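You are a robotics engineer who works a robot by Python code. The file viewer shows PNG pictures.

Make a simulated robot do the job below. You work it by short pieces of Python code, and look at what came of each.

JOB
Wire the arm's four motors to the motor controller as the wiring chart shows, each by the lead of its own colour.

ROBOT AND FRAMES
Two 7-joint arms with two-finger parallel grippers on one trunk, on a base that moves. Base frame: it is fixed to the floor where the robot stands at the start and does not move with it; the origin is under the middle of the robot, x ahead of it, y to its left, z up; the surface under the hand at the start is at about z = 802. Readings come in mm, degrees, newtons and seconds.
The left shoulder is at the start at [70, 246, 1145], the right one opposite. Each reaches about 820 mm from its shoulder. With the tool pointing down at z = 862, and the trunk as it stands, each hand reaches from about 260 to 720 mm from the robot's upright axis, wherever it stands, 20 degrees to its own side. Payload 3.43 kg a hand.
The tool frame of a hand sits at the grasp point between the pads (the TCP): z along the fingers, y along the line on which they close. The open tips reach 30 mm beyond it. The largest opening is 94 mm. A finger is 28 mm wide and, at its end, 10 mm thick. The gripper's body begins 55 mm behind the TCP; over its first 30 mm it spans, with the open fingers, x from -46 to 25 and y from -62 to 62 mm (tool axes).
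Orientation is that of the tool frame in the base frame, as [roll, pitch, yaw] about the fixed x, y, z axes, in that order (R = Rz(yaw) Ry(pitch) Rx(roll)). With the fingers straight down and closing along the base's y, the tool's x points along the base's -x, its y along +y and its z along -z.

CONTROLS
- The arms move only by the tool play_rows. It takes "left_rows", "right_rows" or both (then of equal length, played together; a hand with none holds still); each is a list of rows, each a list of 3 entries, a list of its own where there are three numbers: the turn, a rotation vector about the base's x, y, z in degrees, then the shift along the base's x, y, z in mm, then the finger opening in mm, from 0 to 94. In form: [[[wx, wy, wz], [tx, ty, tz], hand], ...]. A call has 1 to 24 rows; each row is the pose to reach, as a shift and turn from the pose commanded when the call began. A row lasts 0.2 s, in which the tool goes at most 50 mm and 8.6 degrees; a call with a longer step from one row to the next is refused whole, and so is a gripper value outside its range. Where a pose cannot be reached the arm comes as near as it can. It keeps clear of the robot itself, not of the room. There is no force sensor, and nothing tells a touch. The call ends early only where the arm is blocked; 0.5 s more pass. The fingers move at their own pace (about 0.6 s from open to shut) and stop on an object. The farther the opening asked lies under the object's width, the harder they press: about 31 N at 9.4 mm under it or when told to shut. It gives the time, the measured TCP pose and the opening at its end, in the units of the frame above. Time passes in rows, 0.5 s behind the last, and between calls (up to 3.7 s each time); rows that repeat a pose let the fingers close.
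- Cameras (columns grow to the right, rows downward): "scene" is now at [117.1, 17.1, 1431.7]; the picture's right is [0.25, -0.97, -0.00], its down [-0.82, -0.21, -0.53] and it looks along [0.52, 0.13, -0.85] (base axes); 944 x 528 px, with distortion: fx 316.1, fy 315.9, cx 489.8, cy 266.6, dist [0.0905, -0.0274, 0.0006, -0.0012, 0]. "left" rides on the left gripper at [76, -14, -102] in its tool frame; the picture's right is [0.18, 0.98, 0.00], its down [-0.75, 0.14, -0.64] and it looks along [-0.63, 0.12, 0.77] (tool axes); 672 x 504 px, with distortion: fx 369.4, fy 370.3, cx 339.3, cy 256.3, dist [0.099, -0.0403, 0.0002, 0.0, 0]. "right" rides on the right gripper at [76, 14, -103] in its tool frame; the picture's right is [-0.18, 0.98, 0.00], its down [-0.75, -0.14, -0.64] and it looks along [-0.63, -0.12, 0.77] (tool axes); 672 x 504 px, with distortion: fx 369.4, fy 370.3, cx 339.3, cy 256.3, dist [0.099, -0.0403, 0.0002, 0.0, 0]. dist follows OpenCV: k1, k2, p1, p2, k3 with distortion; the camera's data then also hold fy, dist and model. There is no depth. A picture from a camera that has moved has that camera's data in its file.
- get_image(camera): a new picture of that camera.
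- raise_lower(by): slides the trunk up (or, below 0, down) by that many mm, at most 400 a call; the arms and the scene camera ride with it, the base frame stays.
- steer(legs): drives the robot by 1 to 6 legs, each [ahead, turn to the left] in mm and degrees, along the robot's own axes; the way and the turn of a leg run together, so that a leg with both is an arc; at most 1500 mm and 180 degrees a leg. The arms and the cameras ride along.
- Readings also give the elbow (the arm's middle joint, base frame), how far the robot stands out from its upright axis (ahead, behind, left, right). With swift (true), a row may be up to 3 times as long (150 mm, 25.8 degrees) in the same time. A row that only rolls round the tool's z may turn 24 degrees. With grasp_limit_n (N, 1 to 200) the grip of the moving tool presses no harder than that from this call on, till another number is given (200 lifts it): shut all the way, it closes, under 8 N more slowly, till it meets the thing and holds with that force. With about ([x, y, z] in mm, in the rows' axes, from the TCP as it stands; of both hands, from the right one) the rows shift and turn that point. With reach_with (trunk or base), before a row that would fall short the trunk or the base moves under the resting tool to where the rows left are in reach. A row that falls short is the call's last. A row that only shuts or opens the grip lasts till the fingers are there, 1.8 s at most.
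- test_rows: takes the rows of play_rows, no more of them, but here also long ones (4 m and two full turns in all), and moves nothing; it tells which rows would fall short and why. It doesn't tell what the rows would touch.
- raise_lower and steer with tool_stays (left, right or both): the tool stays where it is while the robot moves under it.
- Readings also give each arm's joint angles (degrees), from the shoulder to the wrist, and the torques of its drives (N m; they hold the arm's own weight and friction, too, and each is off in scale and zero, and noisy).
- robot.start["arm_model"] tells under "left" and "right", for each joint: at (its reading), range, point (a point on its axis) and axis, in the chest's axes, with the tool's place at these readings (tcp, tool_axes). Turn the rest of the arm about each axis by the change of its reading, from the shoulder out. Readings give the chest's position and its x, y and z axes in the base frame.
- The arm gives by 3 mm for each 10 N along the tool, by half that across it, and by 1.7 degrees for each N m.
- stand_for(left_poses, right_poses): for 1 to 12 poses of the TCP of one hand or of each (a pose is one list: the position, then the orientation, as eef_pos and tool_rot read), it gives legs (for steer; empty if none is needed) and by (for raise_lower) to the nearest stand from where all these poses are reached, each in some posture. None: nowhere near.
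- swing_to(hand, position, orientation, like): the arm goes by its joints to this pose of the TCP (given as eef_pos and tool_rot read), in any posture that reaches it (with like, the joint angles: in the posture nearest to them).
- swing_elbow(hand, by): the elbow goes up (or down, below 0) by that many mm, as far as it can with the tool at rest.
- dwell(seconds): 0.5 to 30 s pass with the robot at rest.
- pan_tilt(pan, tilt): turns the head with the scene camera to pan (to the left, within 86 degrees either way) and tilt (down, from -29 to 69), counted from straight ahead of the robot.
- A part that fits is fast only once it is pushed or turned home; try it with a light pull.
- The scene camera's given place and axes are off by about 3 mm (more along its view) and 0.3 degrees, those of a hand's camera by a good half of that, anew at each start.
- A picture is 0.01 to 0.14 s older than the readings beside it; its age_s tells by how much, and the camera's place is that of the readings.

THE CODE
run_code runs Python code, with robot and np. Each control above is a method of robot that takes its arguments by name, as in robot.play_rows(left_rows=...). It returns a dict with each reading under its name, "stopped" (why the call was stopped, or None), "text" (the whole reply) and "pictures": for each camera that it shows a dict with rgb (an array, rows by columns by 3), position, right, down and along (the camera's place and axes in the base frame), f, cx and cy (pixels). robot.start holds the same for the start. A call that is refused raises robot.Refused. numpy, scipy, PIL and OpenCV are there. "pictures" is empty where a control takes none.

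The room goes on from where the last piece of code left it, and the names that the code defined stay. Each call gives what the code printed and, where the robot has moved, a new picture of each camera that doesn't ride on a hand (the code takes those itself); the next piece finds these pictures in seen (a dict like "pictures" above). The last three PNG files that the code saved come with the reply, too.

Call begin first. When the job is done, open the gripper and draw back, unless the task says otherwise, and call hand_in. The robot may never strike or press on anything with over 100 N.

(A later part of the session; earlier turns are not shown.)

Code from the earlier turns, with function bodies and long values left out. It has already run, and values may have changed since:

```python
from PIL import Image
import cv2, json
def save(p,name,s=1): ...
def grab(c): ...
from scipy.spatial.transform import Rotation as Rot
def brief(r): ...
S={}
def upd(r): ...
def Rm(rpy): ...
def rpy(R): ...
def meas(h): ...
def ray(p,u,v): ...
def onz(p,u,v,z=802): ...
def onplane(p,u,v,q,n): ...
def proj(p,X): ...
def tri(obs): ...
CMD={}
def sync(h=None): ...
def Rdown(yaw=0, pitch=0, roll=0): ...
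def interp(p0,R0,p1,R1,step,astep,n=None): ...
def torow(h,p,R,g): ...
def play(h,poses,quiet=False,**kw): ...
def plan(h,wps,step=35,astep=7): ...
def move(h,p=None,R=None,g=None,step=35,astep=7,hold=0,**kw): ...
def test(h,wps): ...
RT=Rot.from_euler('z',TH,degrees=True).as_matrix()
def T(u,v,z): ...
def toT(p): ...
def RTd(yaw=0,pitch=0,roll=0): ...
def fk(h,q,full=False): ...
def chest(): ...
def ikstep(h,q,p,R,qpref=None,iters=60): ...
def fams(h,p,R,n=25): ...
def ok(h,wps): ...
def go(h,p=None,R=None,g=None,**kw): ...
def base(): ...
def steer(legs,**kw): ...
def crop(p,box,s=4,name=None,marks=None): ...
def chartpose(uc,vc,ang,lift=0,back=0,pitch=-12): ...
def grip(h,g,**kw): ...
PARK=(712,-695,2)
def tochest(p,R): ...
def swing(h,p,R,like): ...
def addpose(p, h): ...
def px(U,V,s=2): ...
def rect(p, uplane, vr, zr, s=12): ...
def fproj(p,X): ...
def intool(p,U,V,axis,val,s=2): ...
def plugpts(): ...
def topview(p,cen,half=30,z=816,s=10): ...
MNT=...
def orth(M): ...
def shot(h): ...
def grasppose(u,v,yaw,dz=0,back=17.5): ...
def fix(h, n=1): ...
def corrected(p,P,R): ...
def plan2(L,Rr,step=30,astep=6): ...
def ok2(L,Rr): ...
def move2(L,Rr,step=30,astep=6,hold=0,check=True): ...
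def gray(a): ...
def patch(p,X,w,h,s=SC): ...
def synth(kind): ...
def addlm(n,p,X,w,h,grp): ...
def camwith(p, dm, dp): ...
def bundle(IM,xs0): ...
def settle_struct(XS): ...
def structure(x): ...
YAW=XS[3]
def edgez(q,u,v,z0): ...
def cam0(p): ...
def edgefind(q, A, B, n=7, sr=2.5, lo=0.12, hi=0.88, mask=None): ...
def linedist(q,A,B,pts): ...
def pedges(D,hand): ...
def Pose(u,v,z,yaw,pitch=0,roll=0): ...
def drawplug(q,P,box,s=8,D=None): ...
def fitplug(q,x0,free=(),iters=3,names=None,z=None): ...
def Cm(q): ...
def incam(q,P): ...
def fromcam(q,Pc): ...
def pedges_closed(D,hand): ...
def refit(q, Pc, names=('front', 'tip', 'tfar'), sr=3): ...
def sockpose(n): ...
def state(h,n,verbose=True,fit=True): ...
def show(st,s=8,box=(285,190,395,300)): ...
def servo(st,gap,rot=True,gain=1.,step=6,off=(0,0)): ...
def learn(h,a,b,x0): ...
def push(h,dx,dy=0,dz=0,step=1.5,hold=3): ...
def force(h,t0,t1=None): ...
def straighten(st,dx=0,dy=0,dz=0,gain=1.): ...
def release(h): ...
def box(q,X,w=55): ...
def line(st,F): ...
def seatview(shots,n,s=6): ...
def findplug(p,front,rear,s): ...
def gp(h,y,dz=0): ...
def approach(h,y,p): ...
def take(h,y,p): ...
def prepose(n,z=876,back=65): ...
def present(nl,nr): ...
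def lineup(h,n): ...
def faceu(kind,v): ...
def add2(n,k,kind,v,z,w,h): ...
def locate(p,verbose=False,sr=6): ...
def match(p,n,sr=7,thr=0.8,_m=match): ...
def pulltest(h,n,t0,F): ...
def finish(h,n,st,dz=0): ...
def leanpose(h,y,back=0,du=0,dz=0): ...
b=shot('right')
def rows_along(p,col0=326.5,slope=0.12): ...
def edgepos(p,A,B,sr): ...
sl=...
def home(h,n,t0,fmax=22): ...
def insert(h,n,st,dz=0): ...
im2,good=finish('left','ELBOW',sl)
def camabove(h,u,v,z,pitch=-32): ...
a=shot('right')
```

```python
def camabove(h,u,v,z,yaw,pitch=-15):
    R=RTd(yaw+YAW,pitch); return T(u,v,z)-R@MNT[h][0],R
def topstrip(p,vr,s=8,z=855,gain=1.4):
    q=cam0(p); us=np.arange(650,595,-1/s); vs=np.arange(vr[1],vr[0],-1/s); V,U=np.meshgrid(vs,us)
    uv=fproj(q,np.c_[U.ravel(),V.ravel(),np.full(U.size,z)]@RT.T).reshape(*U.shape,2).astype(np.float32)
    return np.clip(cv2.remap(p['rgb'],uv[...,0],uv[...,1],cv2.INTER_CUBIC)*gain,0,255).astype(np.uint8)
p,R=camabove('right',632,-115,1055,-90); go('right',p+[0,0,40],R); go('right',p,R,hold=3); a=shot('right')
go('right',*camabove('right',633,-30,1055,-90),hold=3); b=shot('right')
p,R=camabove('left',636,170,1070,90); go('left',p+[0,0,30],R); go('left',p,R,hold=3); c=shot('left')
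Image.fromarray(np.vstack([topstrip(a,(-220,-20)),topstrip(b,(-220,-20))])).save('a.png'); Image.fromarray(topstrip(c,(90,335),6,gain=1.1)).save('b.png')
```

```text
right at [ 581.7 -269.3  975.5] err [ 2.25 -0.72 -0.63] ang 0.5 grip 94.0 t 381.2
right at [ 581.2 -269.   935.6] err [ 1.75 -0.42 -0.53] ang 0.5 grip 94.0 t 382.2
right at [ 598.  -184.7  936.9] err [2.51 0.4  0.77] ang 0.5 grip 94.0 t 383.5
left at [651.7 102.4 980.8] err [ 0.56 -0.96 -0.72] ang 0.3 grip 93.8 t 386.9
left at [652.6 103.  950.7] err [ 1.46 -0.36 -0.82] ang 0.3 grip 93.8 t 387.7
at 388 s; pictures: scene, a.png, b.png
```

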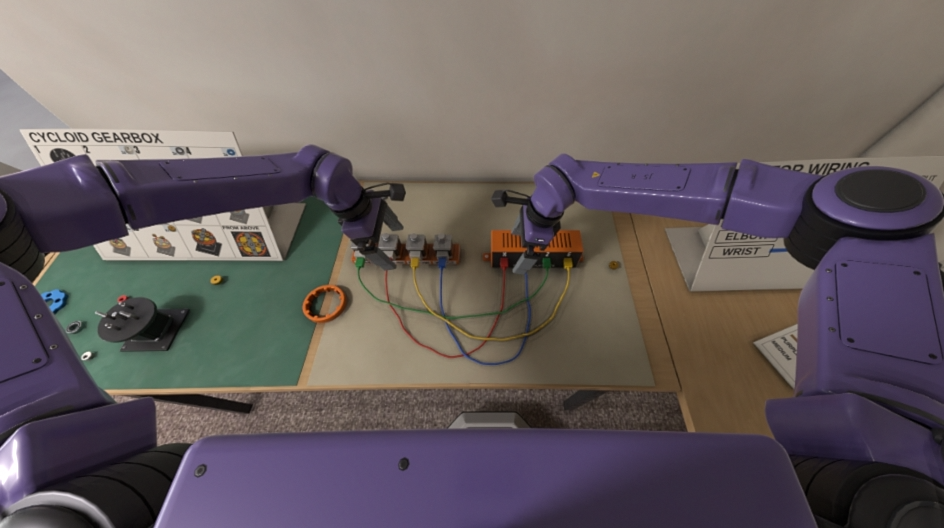

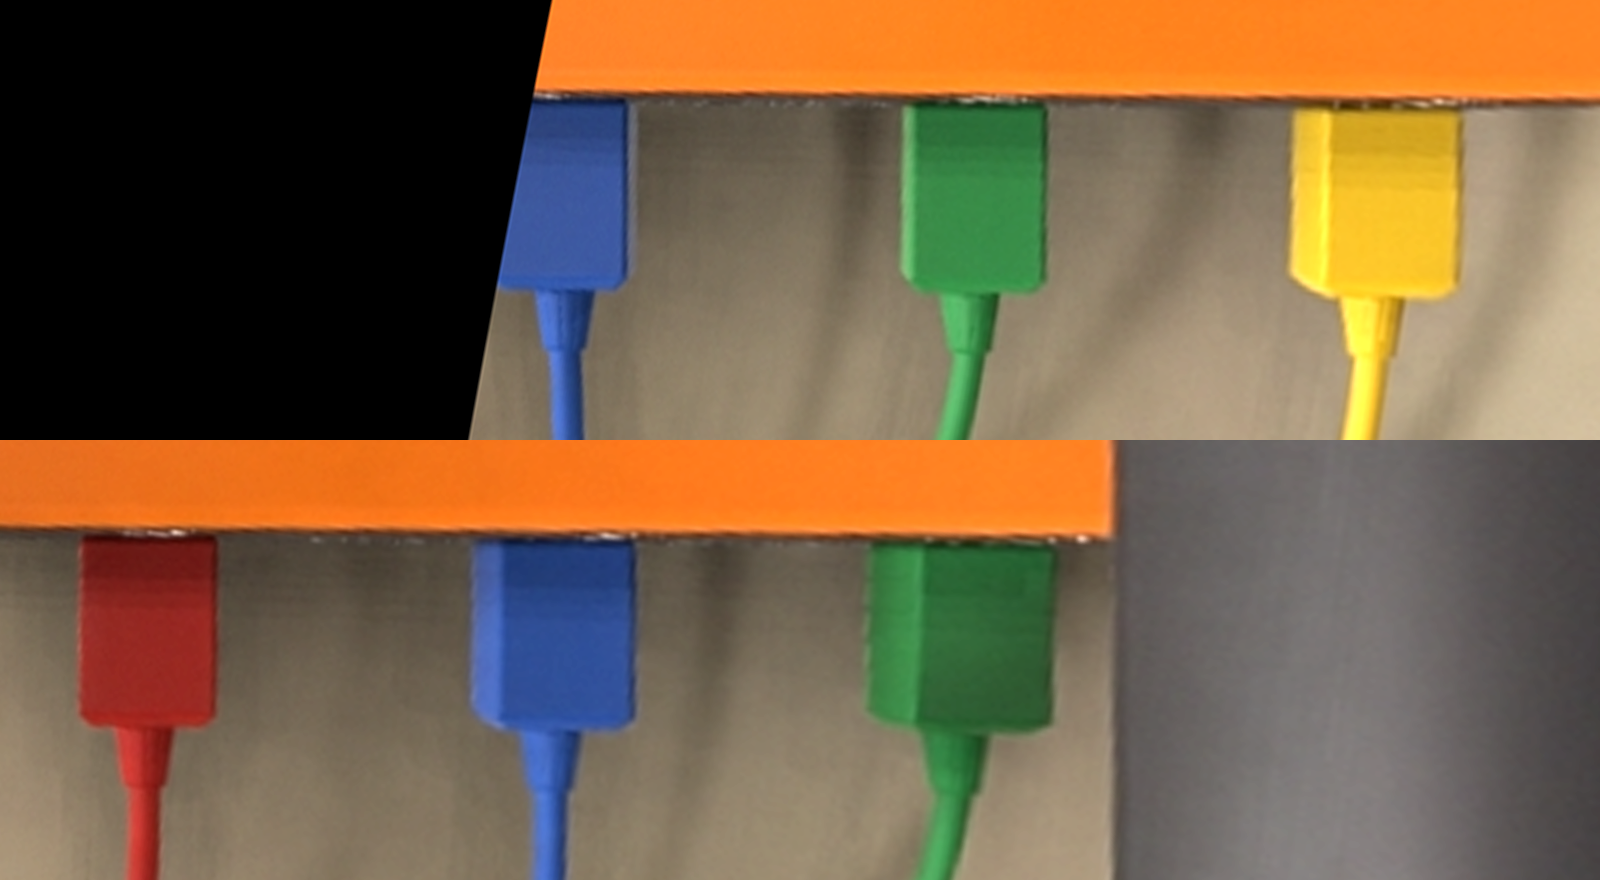

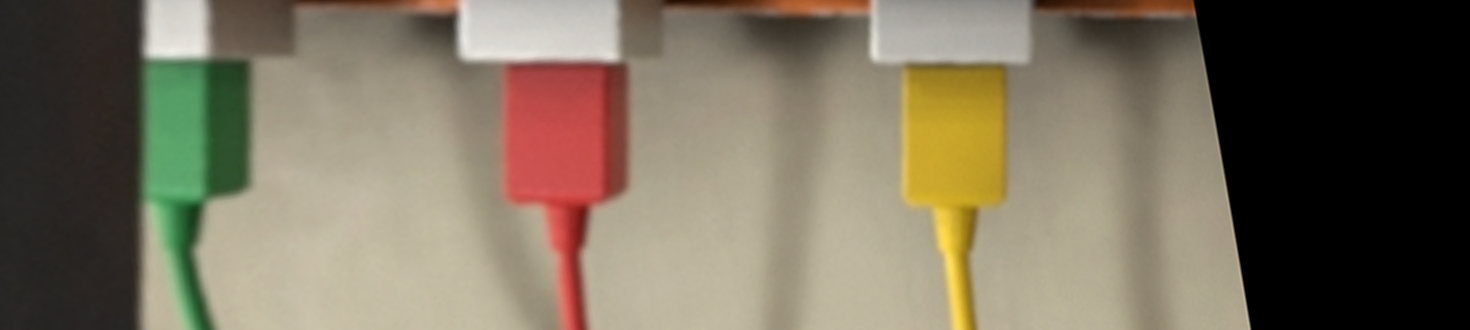

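```python
move2([(CMD['left'][0]+[0,0,80],None),(T(560,430,1120),RTd(60,10))],[(CMD['right'][0]+[0,0,80],None),(T(560,-250,1150),RTd(-30,10),50)])
pW=grab('scene'); crop(pW,(290,170,660,400),4,'a.png')
print('front of loops',toT(onz(pW,493,364,805)),toT(onz(pW,455,357,805)),'table edge',toT(onz(pW,493,386)))
swing('right',T(600,-230,1180),RTd(60,10),[125,60,67,110,-27,-120,25])
```

```text
left [ 562.13  430.04 1120.1 ] 93.8 [161.0, 78.2, 25.1, 111.9, 57.1, 109.9, -128.7]
right [ 562.94 -249.25 1149.3 ] 49.7 [136.8, 59.0, 55.9, 119.8, 71.4, 102.2, -128.2]
front of loops [395.36  -8.85 805.  ] [411.19  75.67 805.  ] table edge [350.75  -8.41 802.  ]
like [ 121.77   58.52   73.64  106.66  -36.23 -104.3    19.3 ] 6.668396950094756e-14
None [ 599.78 -230.43 1179.1 ] [127.1, 57.5, 67.5, 106.3, -35.0, -101.2, 16.4]
at 396 s; pictures: scene, a.png
```

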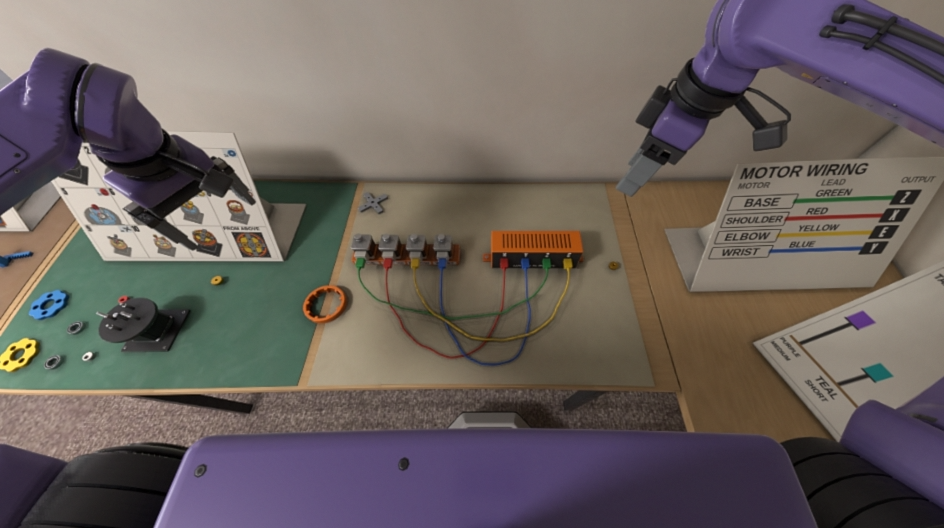

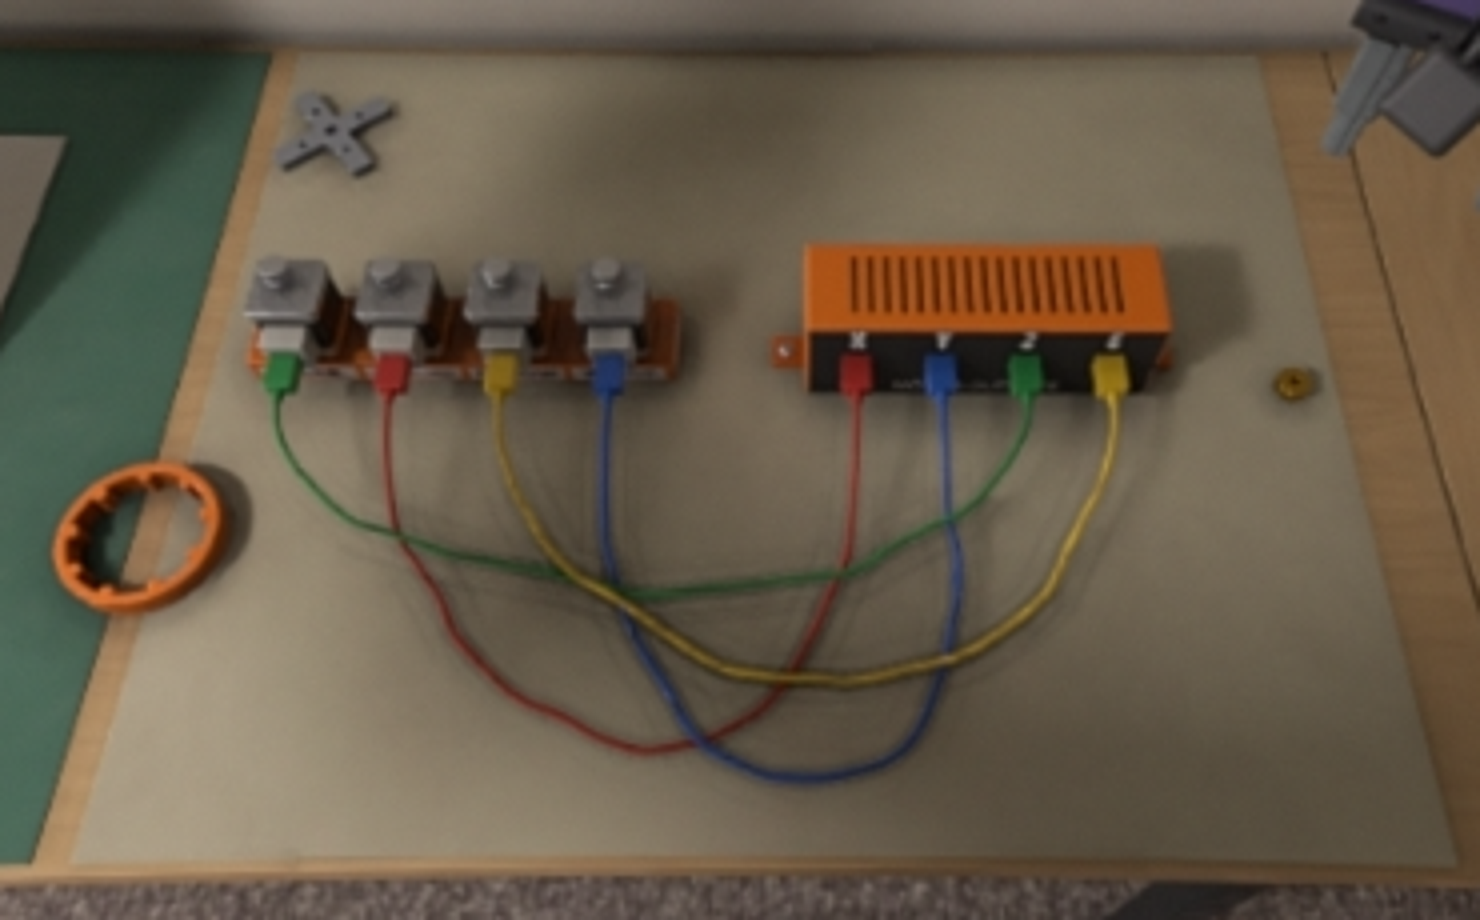

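```python
go('left',T(580,230,1180),RTd(20,10))
swing('left',T(600,230,1180),RTd(-60,10),[125,60,67,110,-27,-120,25])
go('left',T(520,440,1200),RTd(-70,10))
steer([[188,0]])
print(toT(meas('left')[0]),toT(meas('right')[0]))
upd(robot.pan_tilt(pan=-30,tilt=58))
p,R=chartpose(*PARK,back=50); print(ok('right',[(T(720,-560,1190),RTd(85,0,20)),(p+[0,0,60],R),(p,R),chartpose(*PARK)]))
```

```text
left at [ 612.8  121.8 1177.6] err [ 1.24 -1.86 -2.4 ] ang 0.6 grip 93.8 t 397.3
like [ 122.05   59.31   73.41  107.04  -36.27 -104.54   19.58] 3.7487014205348223e-13
None [ 600.18  229.31 1179.9 ] [126.9, 58.7, 68.0, 107.1, -35.3, -101.9, 17.4]
left at [ 589.6  343.4 1198.6] err [-0.1   2.44 -1.4 ] ang 0.3 grip 93.8 t 403.6
base (array([299.72,  -1.04]), -0.40000000000000036) None
[ 700.1   443.08 1199.7 ] [ 786.01 -226.39 1181.2 ]
True
at 407 s; pictures: scene
```

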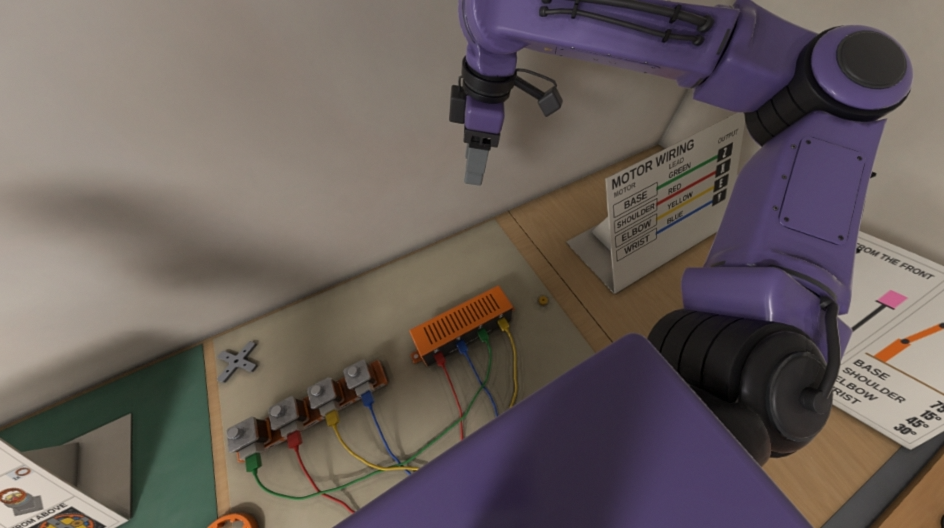

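```python
move('right',T(720,-560,1190),RTd(85,0,20),g=50)
p,R=chartpose(*PARK,back=50); move('right',p+[0,0,55],R,step=25); move('right',p+[0,0,10],R,step=15,hold=2)
pc=shot('right'); save(pc,'a.png',1.5)
```

```text
right at [ 610.2 -681.5 1188.4] err [ 0.75 -2.85 -1.6 ] ang 0.3 grip 49.7 t 409.1
right at [ 605.6 -815.5 1139.4] err [ 3.18 -1.83 -0.9 ] ang 0.5 grip 49.7 t 410.9
right at [ 604.4 -814.6 1094.7] err [ 1.98 -0.93 -0.6 ] ang 0.6 grip 49.7 t 412.1
at 412 s; pictures: scene, a.png
```

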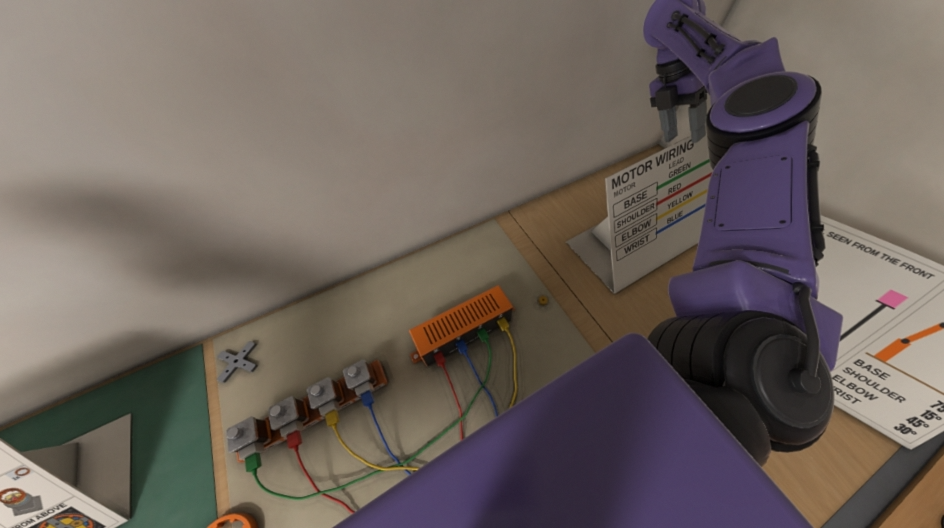

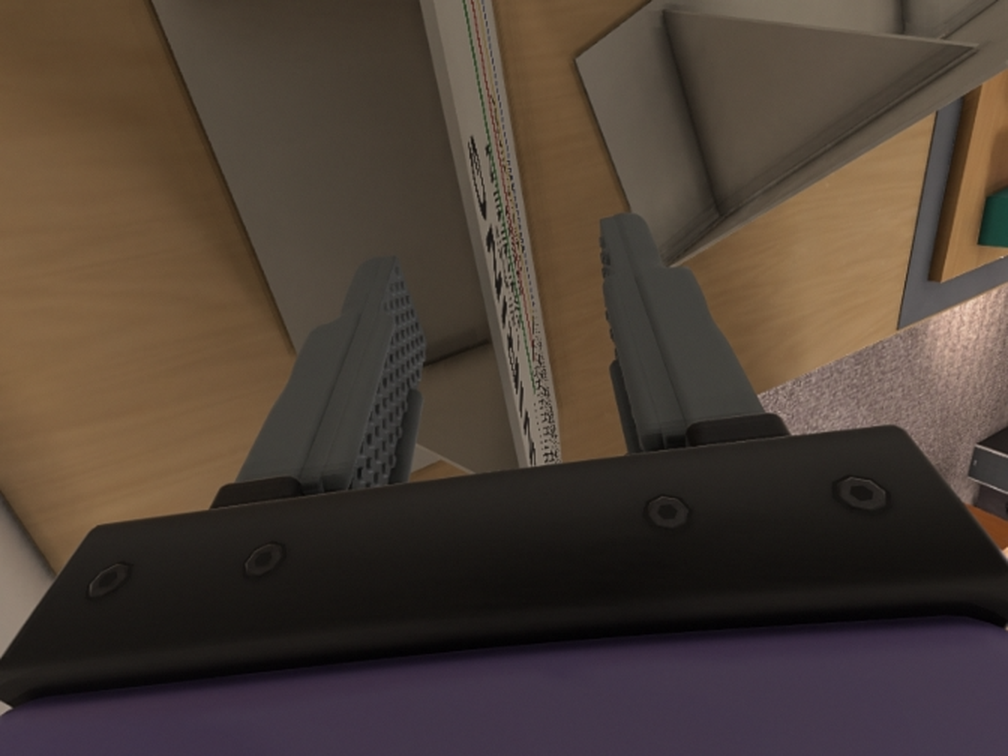

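```python
move('right',*chartpose(*PARK,back=35),g=40,step=12); move('right',*chartpose(*PARK,lift=-1),step=10,hold=2)
pa=shot('right'); print(toT(pa['tcp']))
grip('right',12); grip('right',0); play('right',[tuple(CMD['right'])]); pg=shot('right'); print(toT(pg['tcp']))
assert 5<S['right_grip_width']<10
move('right',*chartpose(*PARK,lift=10),step=4); move('right',*chartpose(*PARK,lift=140),step=15)
move('right',*chartpose(700,-480,0,lift=140),step=20); move('right',*chartpose(680,-280,0,lift=140),step=20,hold=1)
pc=shot('right'); Image.fromarray(np.hstack([pg['rgb'],pc['rgb']])).save('a.png')
```

```text
right at [ 596.8 -813.2 1071.3] err [ 1.81 -0.6  -1.01] ang 0.6 grip 39.8 t 413.0
right at [ 580.  -811.5 1039.4] err [ 2.33 -1.4  -1.6 ] ang 0.5 grip 39.8 t 414.3
[ 714.1  -696.85 1039.3 ]
right at [ 580.2 -811.4 1040. ] err [ 2.53 -1.3  -1.  ] ang 0.5 grip 11.5 t 415.2
right at [ 580.5 -811.1 1040.3] err [ 2.83 -1.   -0.7 ] ang 0.4 grip 7.4 t 415.7
right at [ 580.5 -811.1 1040.3] err [ 2.83 -1.   -0.7 ] ang 0.4 grip 7.4 t 416.0
[ 714.07 -696.23 1040.27]
right at [ 580.8 -811.4 1050.6] err [ 3.13 -1.3  -1.4 ] ang 0.3 grip 7.4 t 417.8
right at [ 579.6 -810.9 1181.7] err [ 1.93 -0.8  -0.3 ] ang 0.3 grip 7.4 t 420.0
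right at [ 608.  -599.2 1180. ] err [ 4.06 -2.83 -2.  ] ang 0.1 grip 7.4 t 422.8
right at [ 622.7 -395.6 1181.1] err [ 3.03  0.39 -0.9 ] ang 0.1 grip 7.4 t 425.6
at 426 s; pictures: scene, a.png
```

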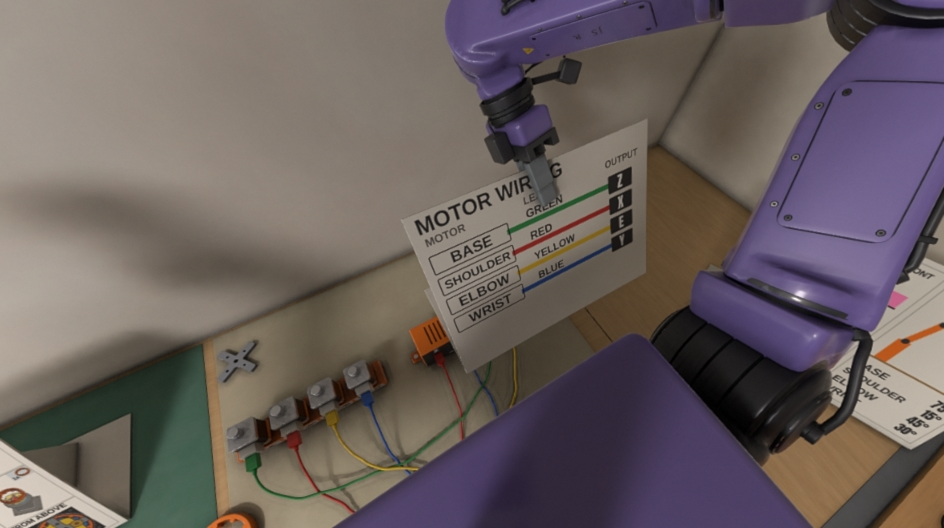

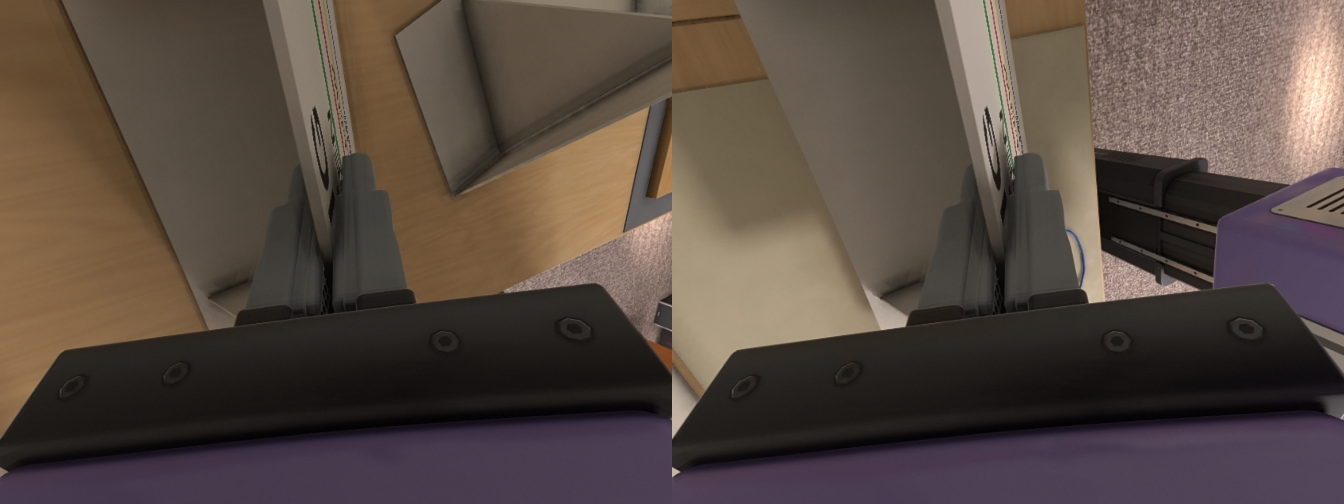

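```python
move('right',*chartpose(555,60,0,lift=140),step=20)
upd(robot.pan_tilt(pan=0,tilt=62))
steer([[-205,0]])
print(toT(meas('right')[0]),toT(meas('left')[0]))
print(ok('right',[chartpose(326,60,0,lift=140),chartpose(326,60,0,lift=0),chartpose(420,60,0,lift=0),chartpose(520,60,0,lift=0),chartpose(520,60,0,back=60)]))
print(ok('left',[(T(450,440,960),RTd(-85,15))]))
```

```text
right at [ 559.6  -41.5 1180.4] err [ 2.75 -2.27 -1.6 ] ang 0.1 grip 7.4 t 430.1
base (array([98.68, -4.09]), 0.09999999999999964) None
[ 351.66   58.7  1180.8 ] [ 497.63  444.04 1199.7 ]
True
True
at 434 s; pictures: scene
```

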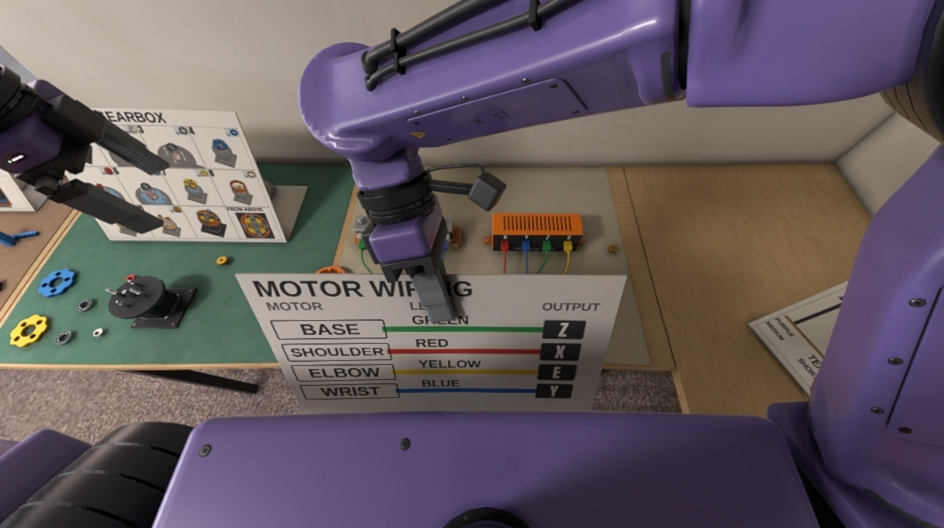

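```python
move('right',*chartpose(326,60,0,lift=140),step=15); move('right',*chartpose(326,60,0,lift=15),step=15,hold=1)
go('left',T(450,440,1000),RTd(-85,15)); go('left',T(420,430,890),RTd(-90,35),hold=3)
w1=shot('left'); save(w1,'a.png',2); pc=shot('right'); save(pc,'b.png',1.5)
```

```text
right at [ 332.7   -0.4 1182.5] err [ 1.23 -1.72  0.5 ] ang 0.2 grip 7.4 t 435.1
right at [ 333.1    0.2 1056.9] err [ 1.63 -1.12 -0.1 ] ang 0.2 grip 7.4 t 437.5
left at [525.4 353.7 996.8] err [ 4.59  0.34 -3.2 ] ang 0.5 grip 93.8 t 439.3
left at [493.1 348.5 889. ] err [ 3.59 -0.33 -1.  ] ang 0.2 grip 93.8 t 440.8
at 441 s; pictures: scene, a.png, b.png
```

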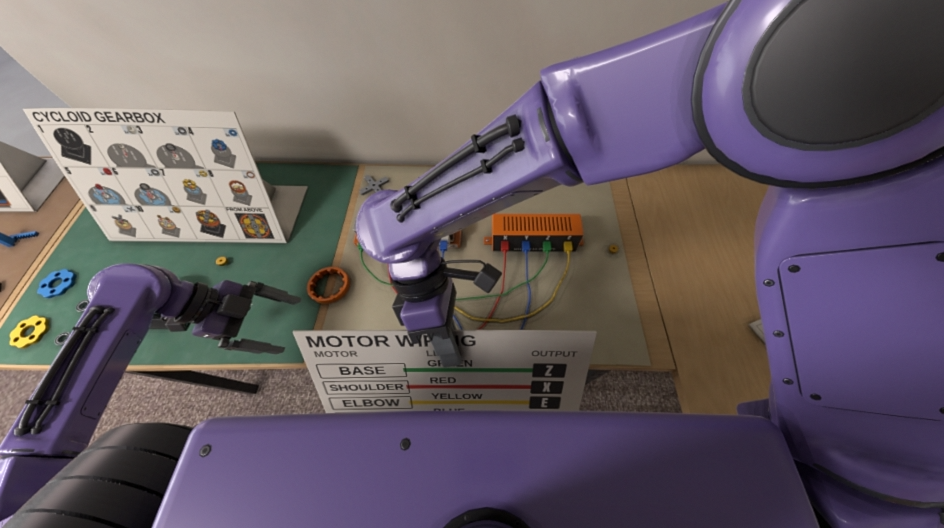

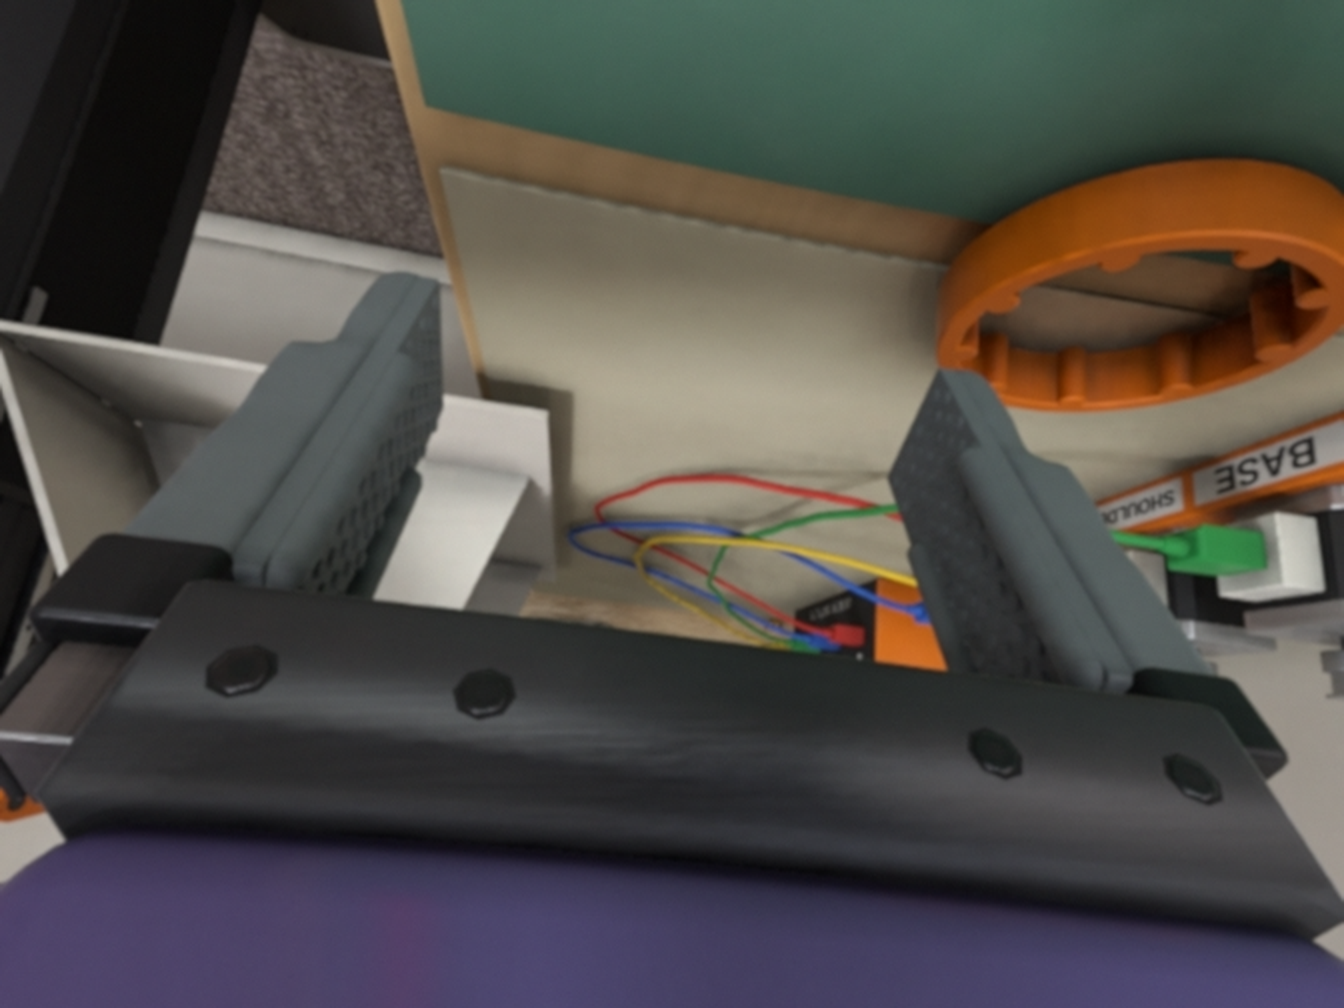

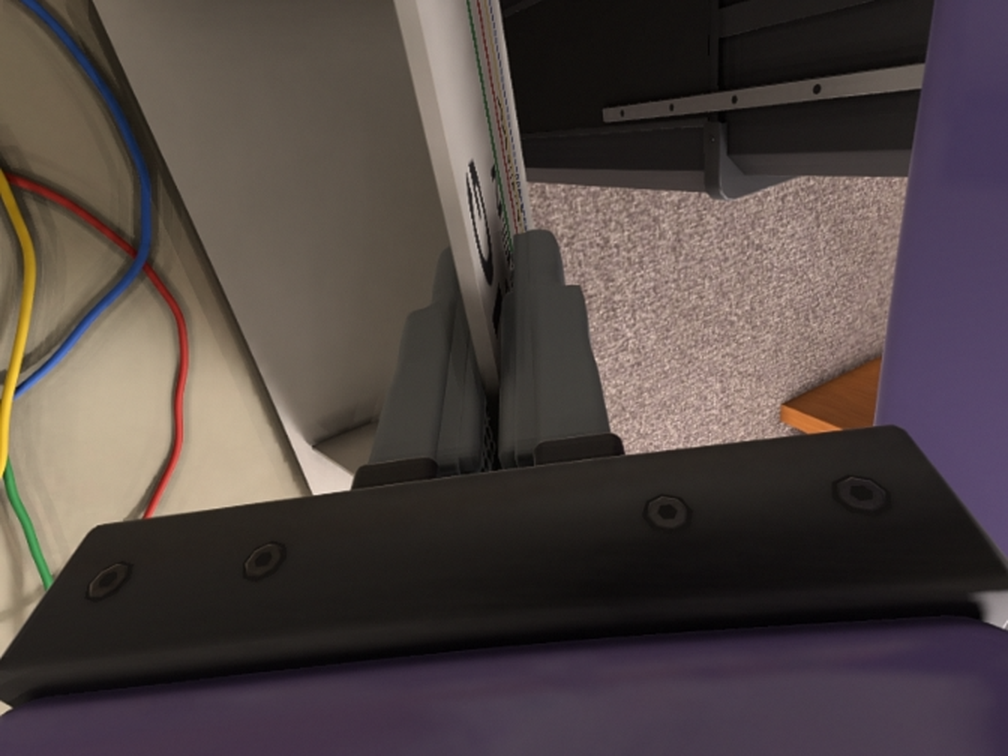

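```python
def slidepose(u,lift,tilt=0.5,v=60):
    p,R=chartpose(u,v,-0.3,lift=lift); piv=T(u+52,v,803+lift); dR=Rot.from_rotvec(T(0,tilt,0),degrees=True).as_matrix()
    return piv+dR@(p-piv),dR@R
tq=S['right_joint torques']; ims=[]
for lf in (2,-1,-2.5):
    move('right',*slidepose(326,lf),step=4,hold=3); print(force('right',tq)); ims.append(crop(shot('left'),(215,170,335,310),4))
Image.fromarray(np.hstack(ims)).save('a.png')
```

```text
right at [ 336.4   -1.1 1043.4] err [ 2.87 -2.05 -1.04] ang 0.2 grip 7.4 t 442.3
[-1.6  -0.15 -0.04]
right at [ 335.9   -0.5 1042.6] err [ 2.37 -1.45  1.16] ang 0.4 grip 7.4 t 443.2
[-0.86 -0.24 -4.02]
right at [ 335.4   -1.  1042. ] err [ 1.87 -1.95  2.06] ang 0.4 grip 7.4 t 444.1
[-0.53  1.38 -9.43]
at 444 s; pictures: scene, a.png
```

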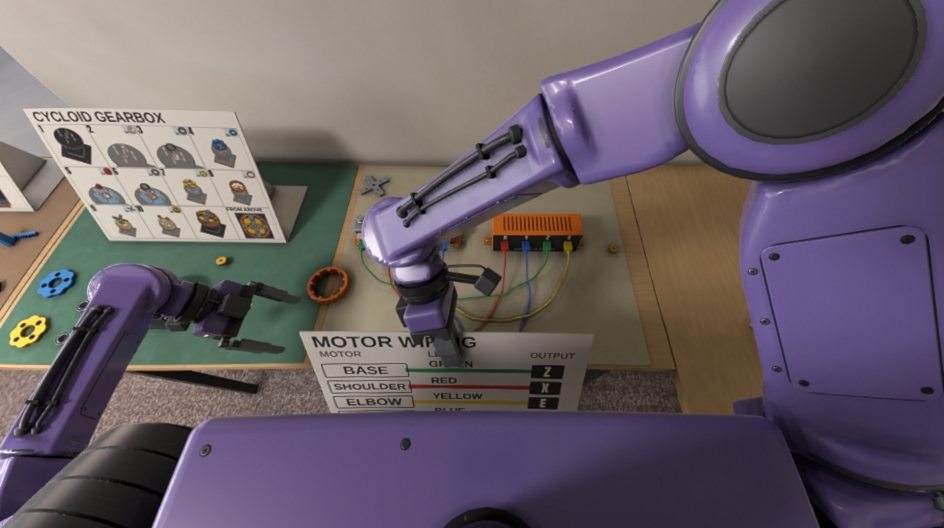

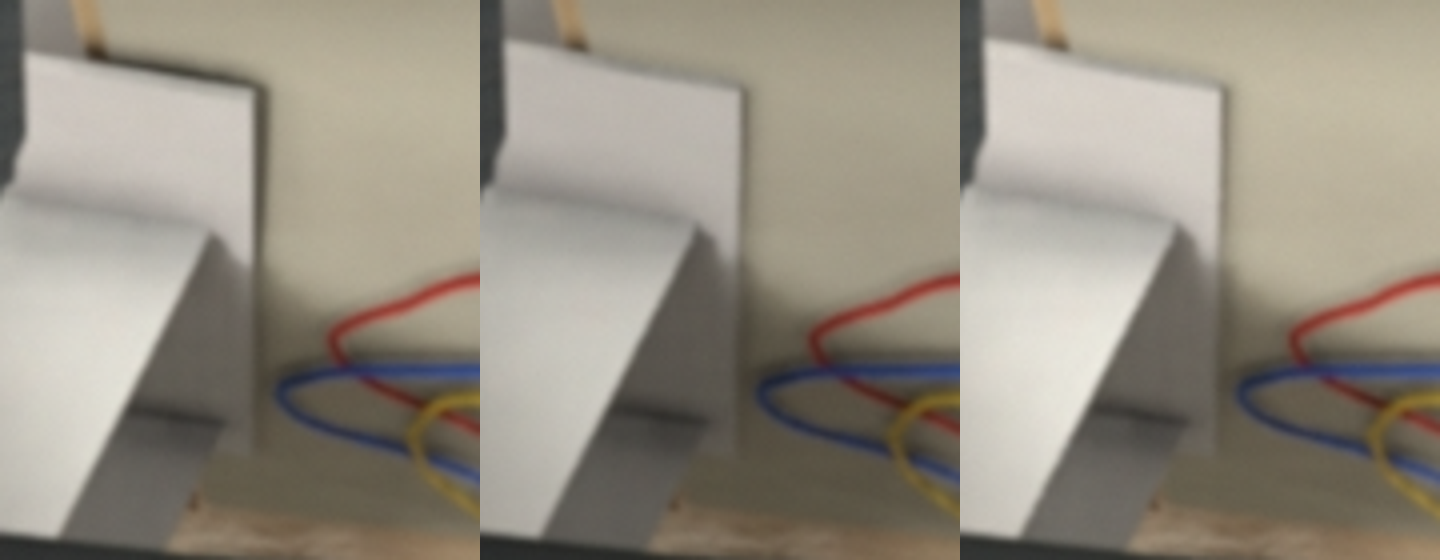

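```python
move('right',*slidepose(326,0),step=4,hold=1); tq=S['right_joint torques']; ims=[]
for u in (360,396):
    move('right',*slidepose(u,0),step=4,hold=2); print(force('right',tq)); ims.append(np.hstack([shot('left')['rgb'][120:380,180:672],shot('right')['rgb'][:260,:400]]))
Image.fromarray(np.vstack(ims)).resize((1338,780),Image.LANCZOS).save('a.png')
```

```text
right at [ 335.9   -1.1 1042.2] err [ 2.37 -2.05 -0.24] ang 0.2 grip 7.4 t 444.6
right at [ 368.3   -7.  1042.1] err [ 1.31 -1.93 -0.34] ang 0.6 grip 7.4 t 447.0
[ 2.69  0.13 -0.4 ]
right at [ 402.9  -13.1 1042.6] err [ 0.48 -1.66  0.16] ang 0.5 grip 7.4 t 449.3
[ 3.69  1.44 -4.92]
at 449 s; pictures: scene, a.png
```

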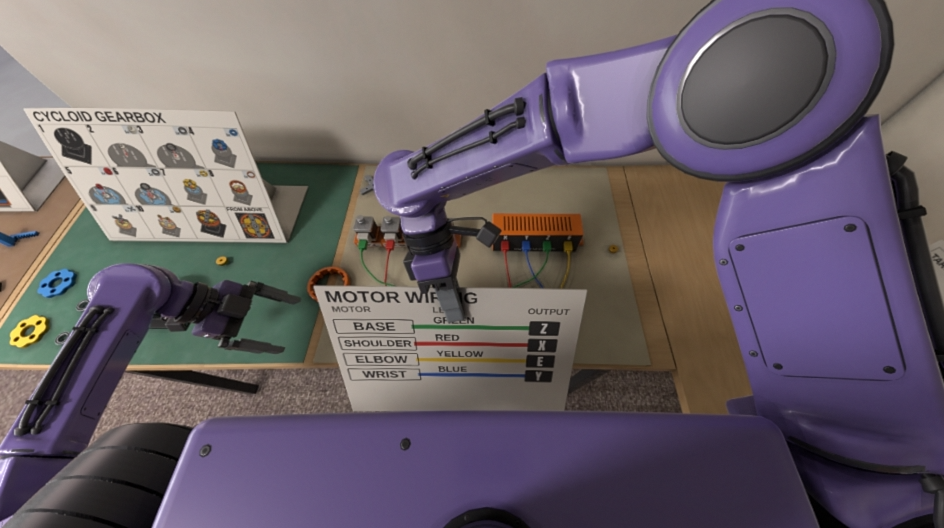

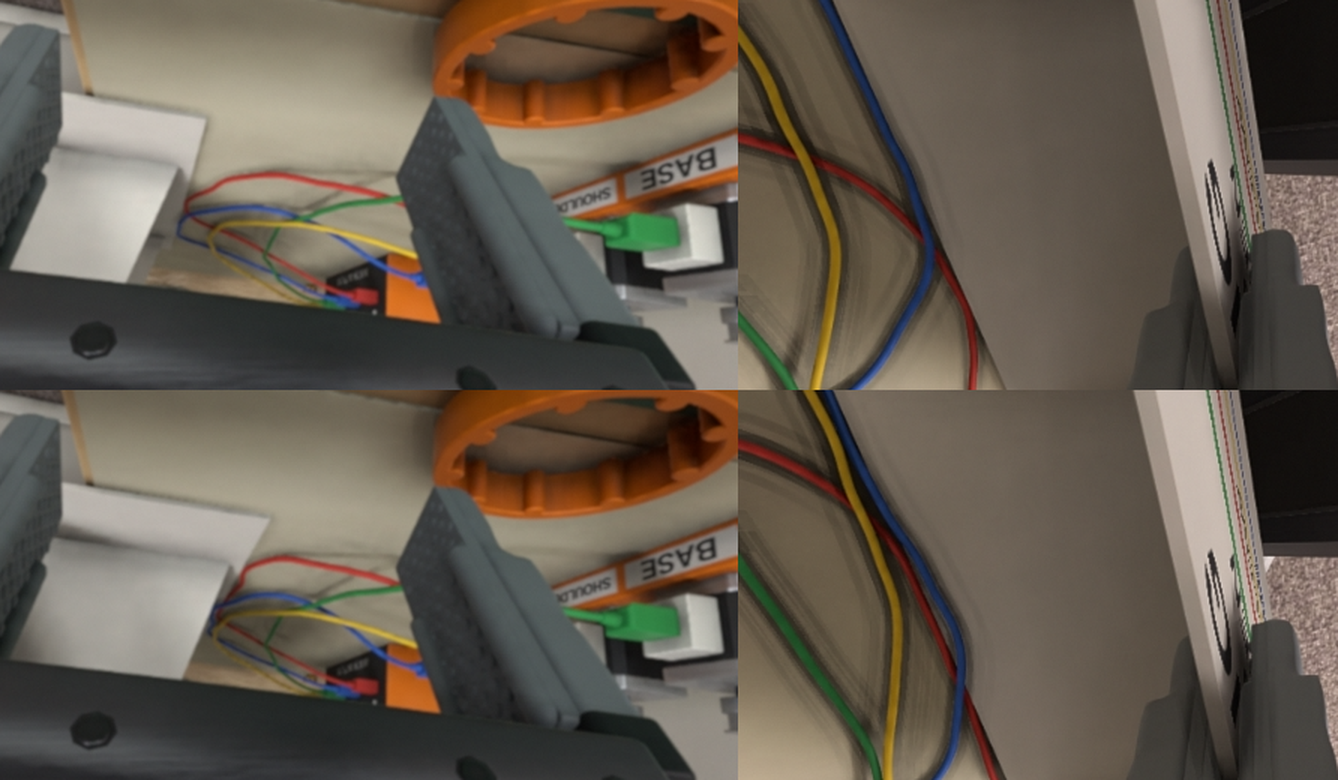

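```python
go('left',T(530,440,930),RTd(-92,25),hold=1); ims=[]
for u in (432,466):
    move('right',*slidepose(u,0.7),step=4,hold=2); print(force('right',tq)); ims.append(np.hstack([shot('left')['rgb'][100:360,120:612],shot('right')['rgb'][:260,:400]]))
Image.fromarray(np.vstack(ims)).resize((1338,780),Image.LANCZOS).save('a.png')
```

```text
left at [601.6 336.9 926.9] err [ 2.06 -2.29 -3.1 ] ang 0.4 grip 93.8 t 451.4
right at [ 439.7  -20.3 1043.2] err [ 1.85 -2.48  0.06] ang 0.6 grip 7.4 t 453.8
[1.86 1.18 1.35]
right at [ 472.3  -24.5 1043.4] err [ 0.99 -0.66  0.26] ang 0.8 grip 7.4 t 456.1
[ 3.66  2.03 -0.21]
at 456 s; pictures: scene, a.png
```

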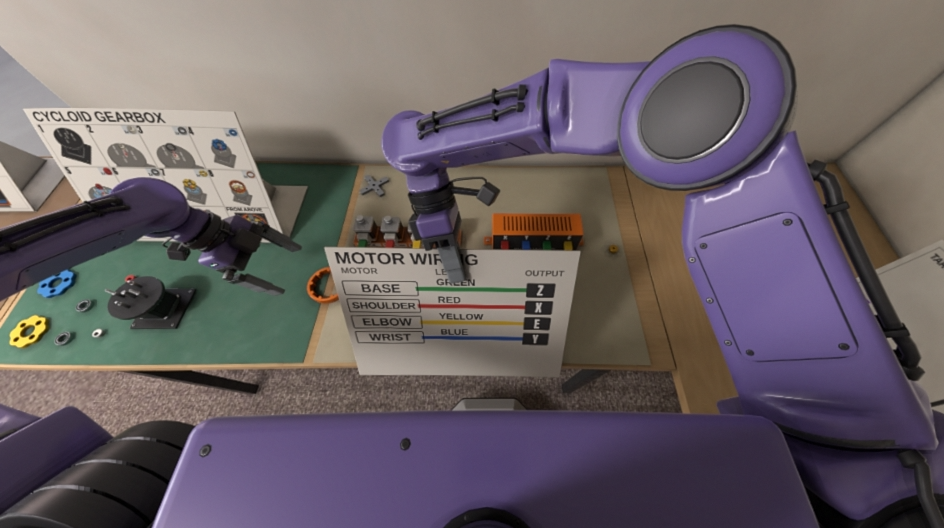

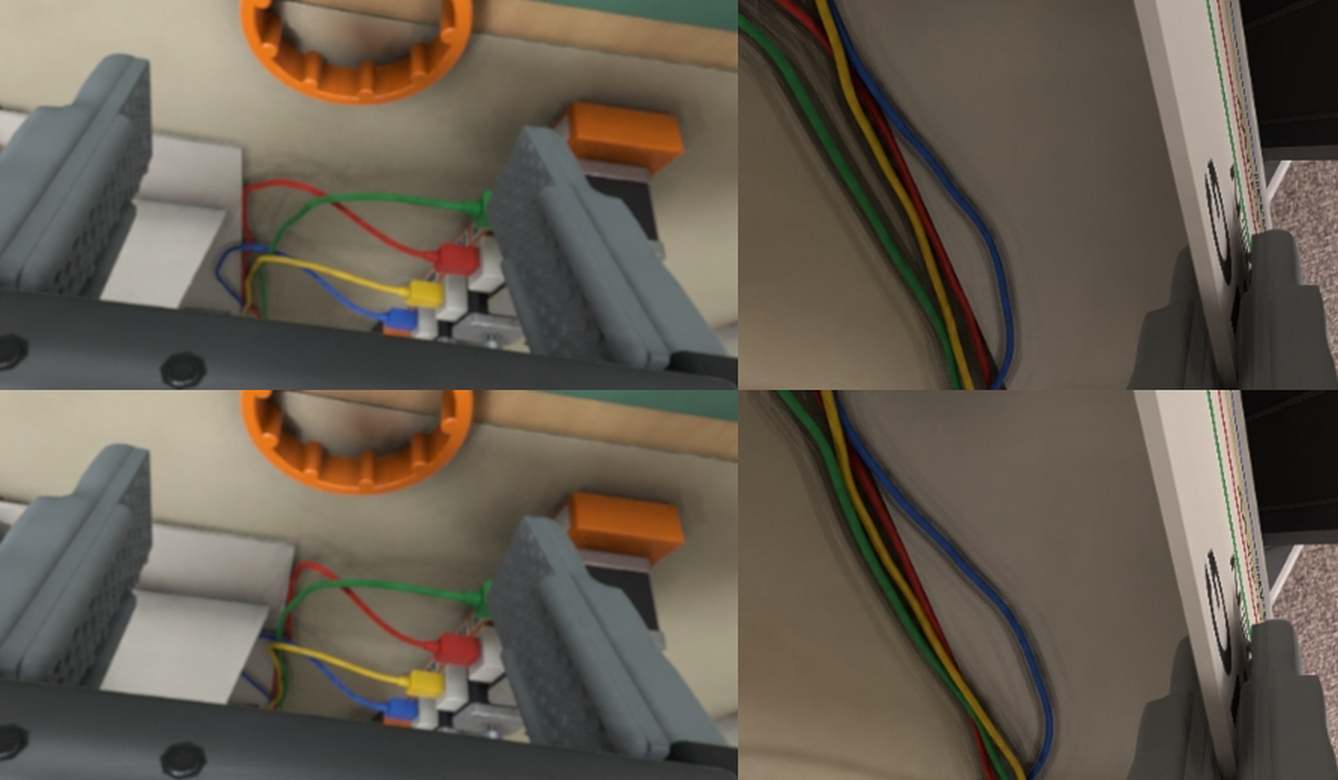

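```python
go('left',T(570,400,960),RTd(-95,12),hold=1); ims=[]
for u in (496,522):
    move('right',*slidepose(u,0.5,tilt=0.3),step=3.5,hold=2); print(force('right',tq)); ims.append(np.hstack([shot('left')['rgb'][60:340,120:612],shot('right')['rgb'][:280,:400]]))
Image.fromarray(np.vstack(ims)).resize((1338,840),Image.LANCZOS).save('a.png')
```

```text
left at [632.8 291.9 958.8] err [ 0.97 -0.84 -1.2 ] ang 0.4 grip 93.8 t 457.2
right at [ 501.3  -29.7 1043.5] err [ 1.28 -0.7   0.73] ang 1.0 grip 7.4 t 459.4
[3.12 2.46 1.34]
right at [ 526.8  -35.1 1042.8] err [ 1.19 -1.49  0.03] ang 1.1 grip 7.4 t 461.5
[3.24 2.42 1.75]
at 462 s; pictures: scene, a.png
```

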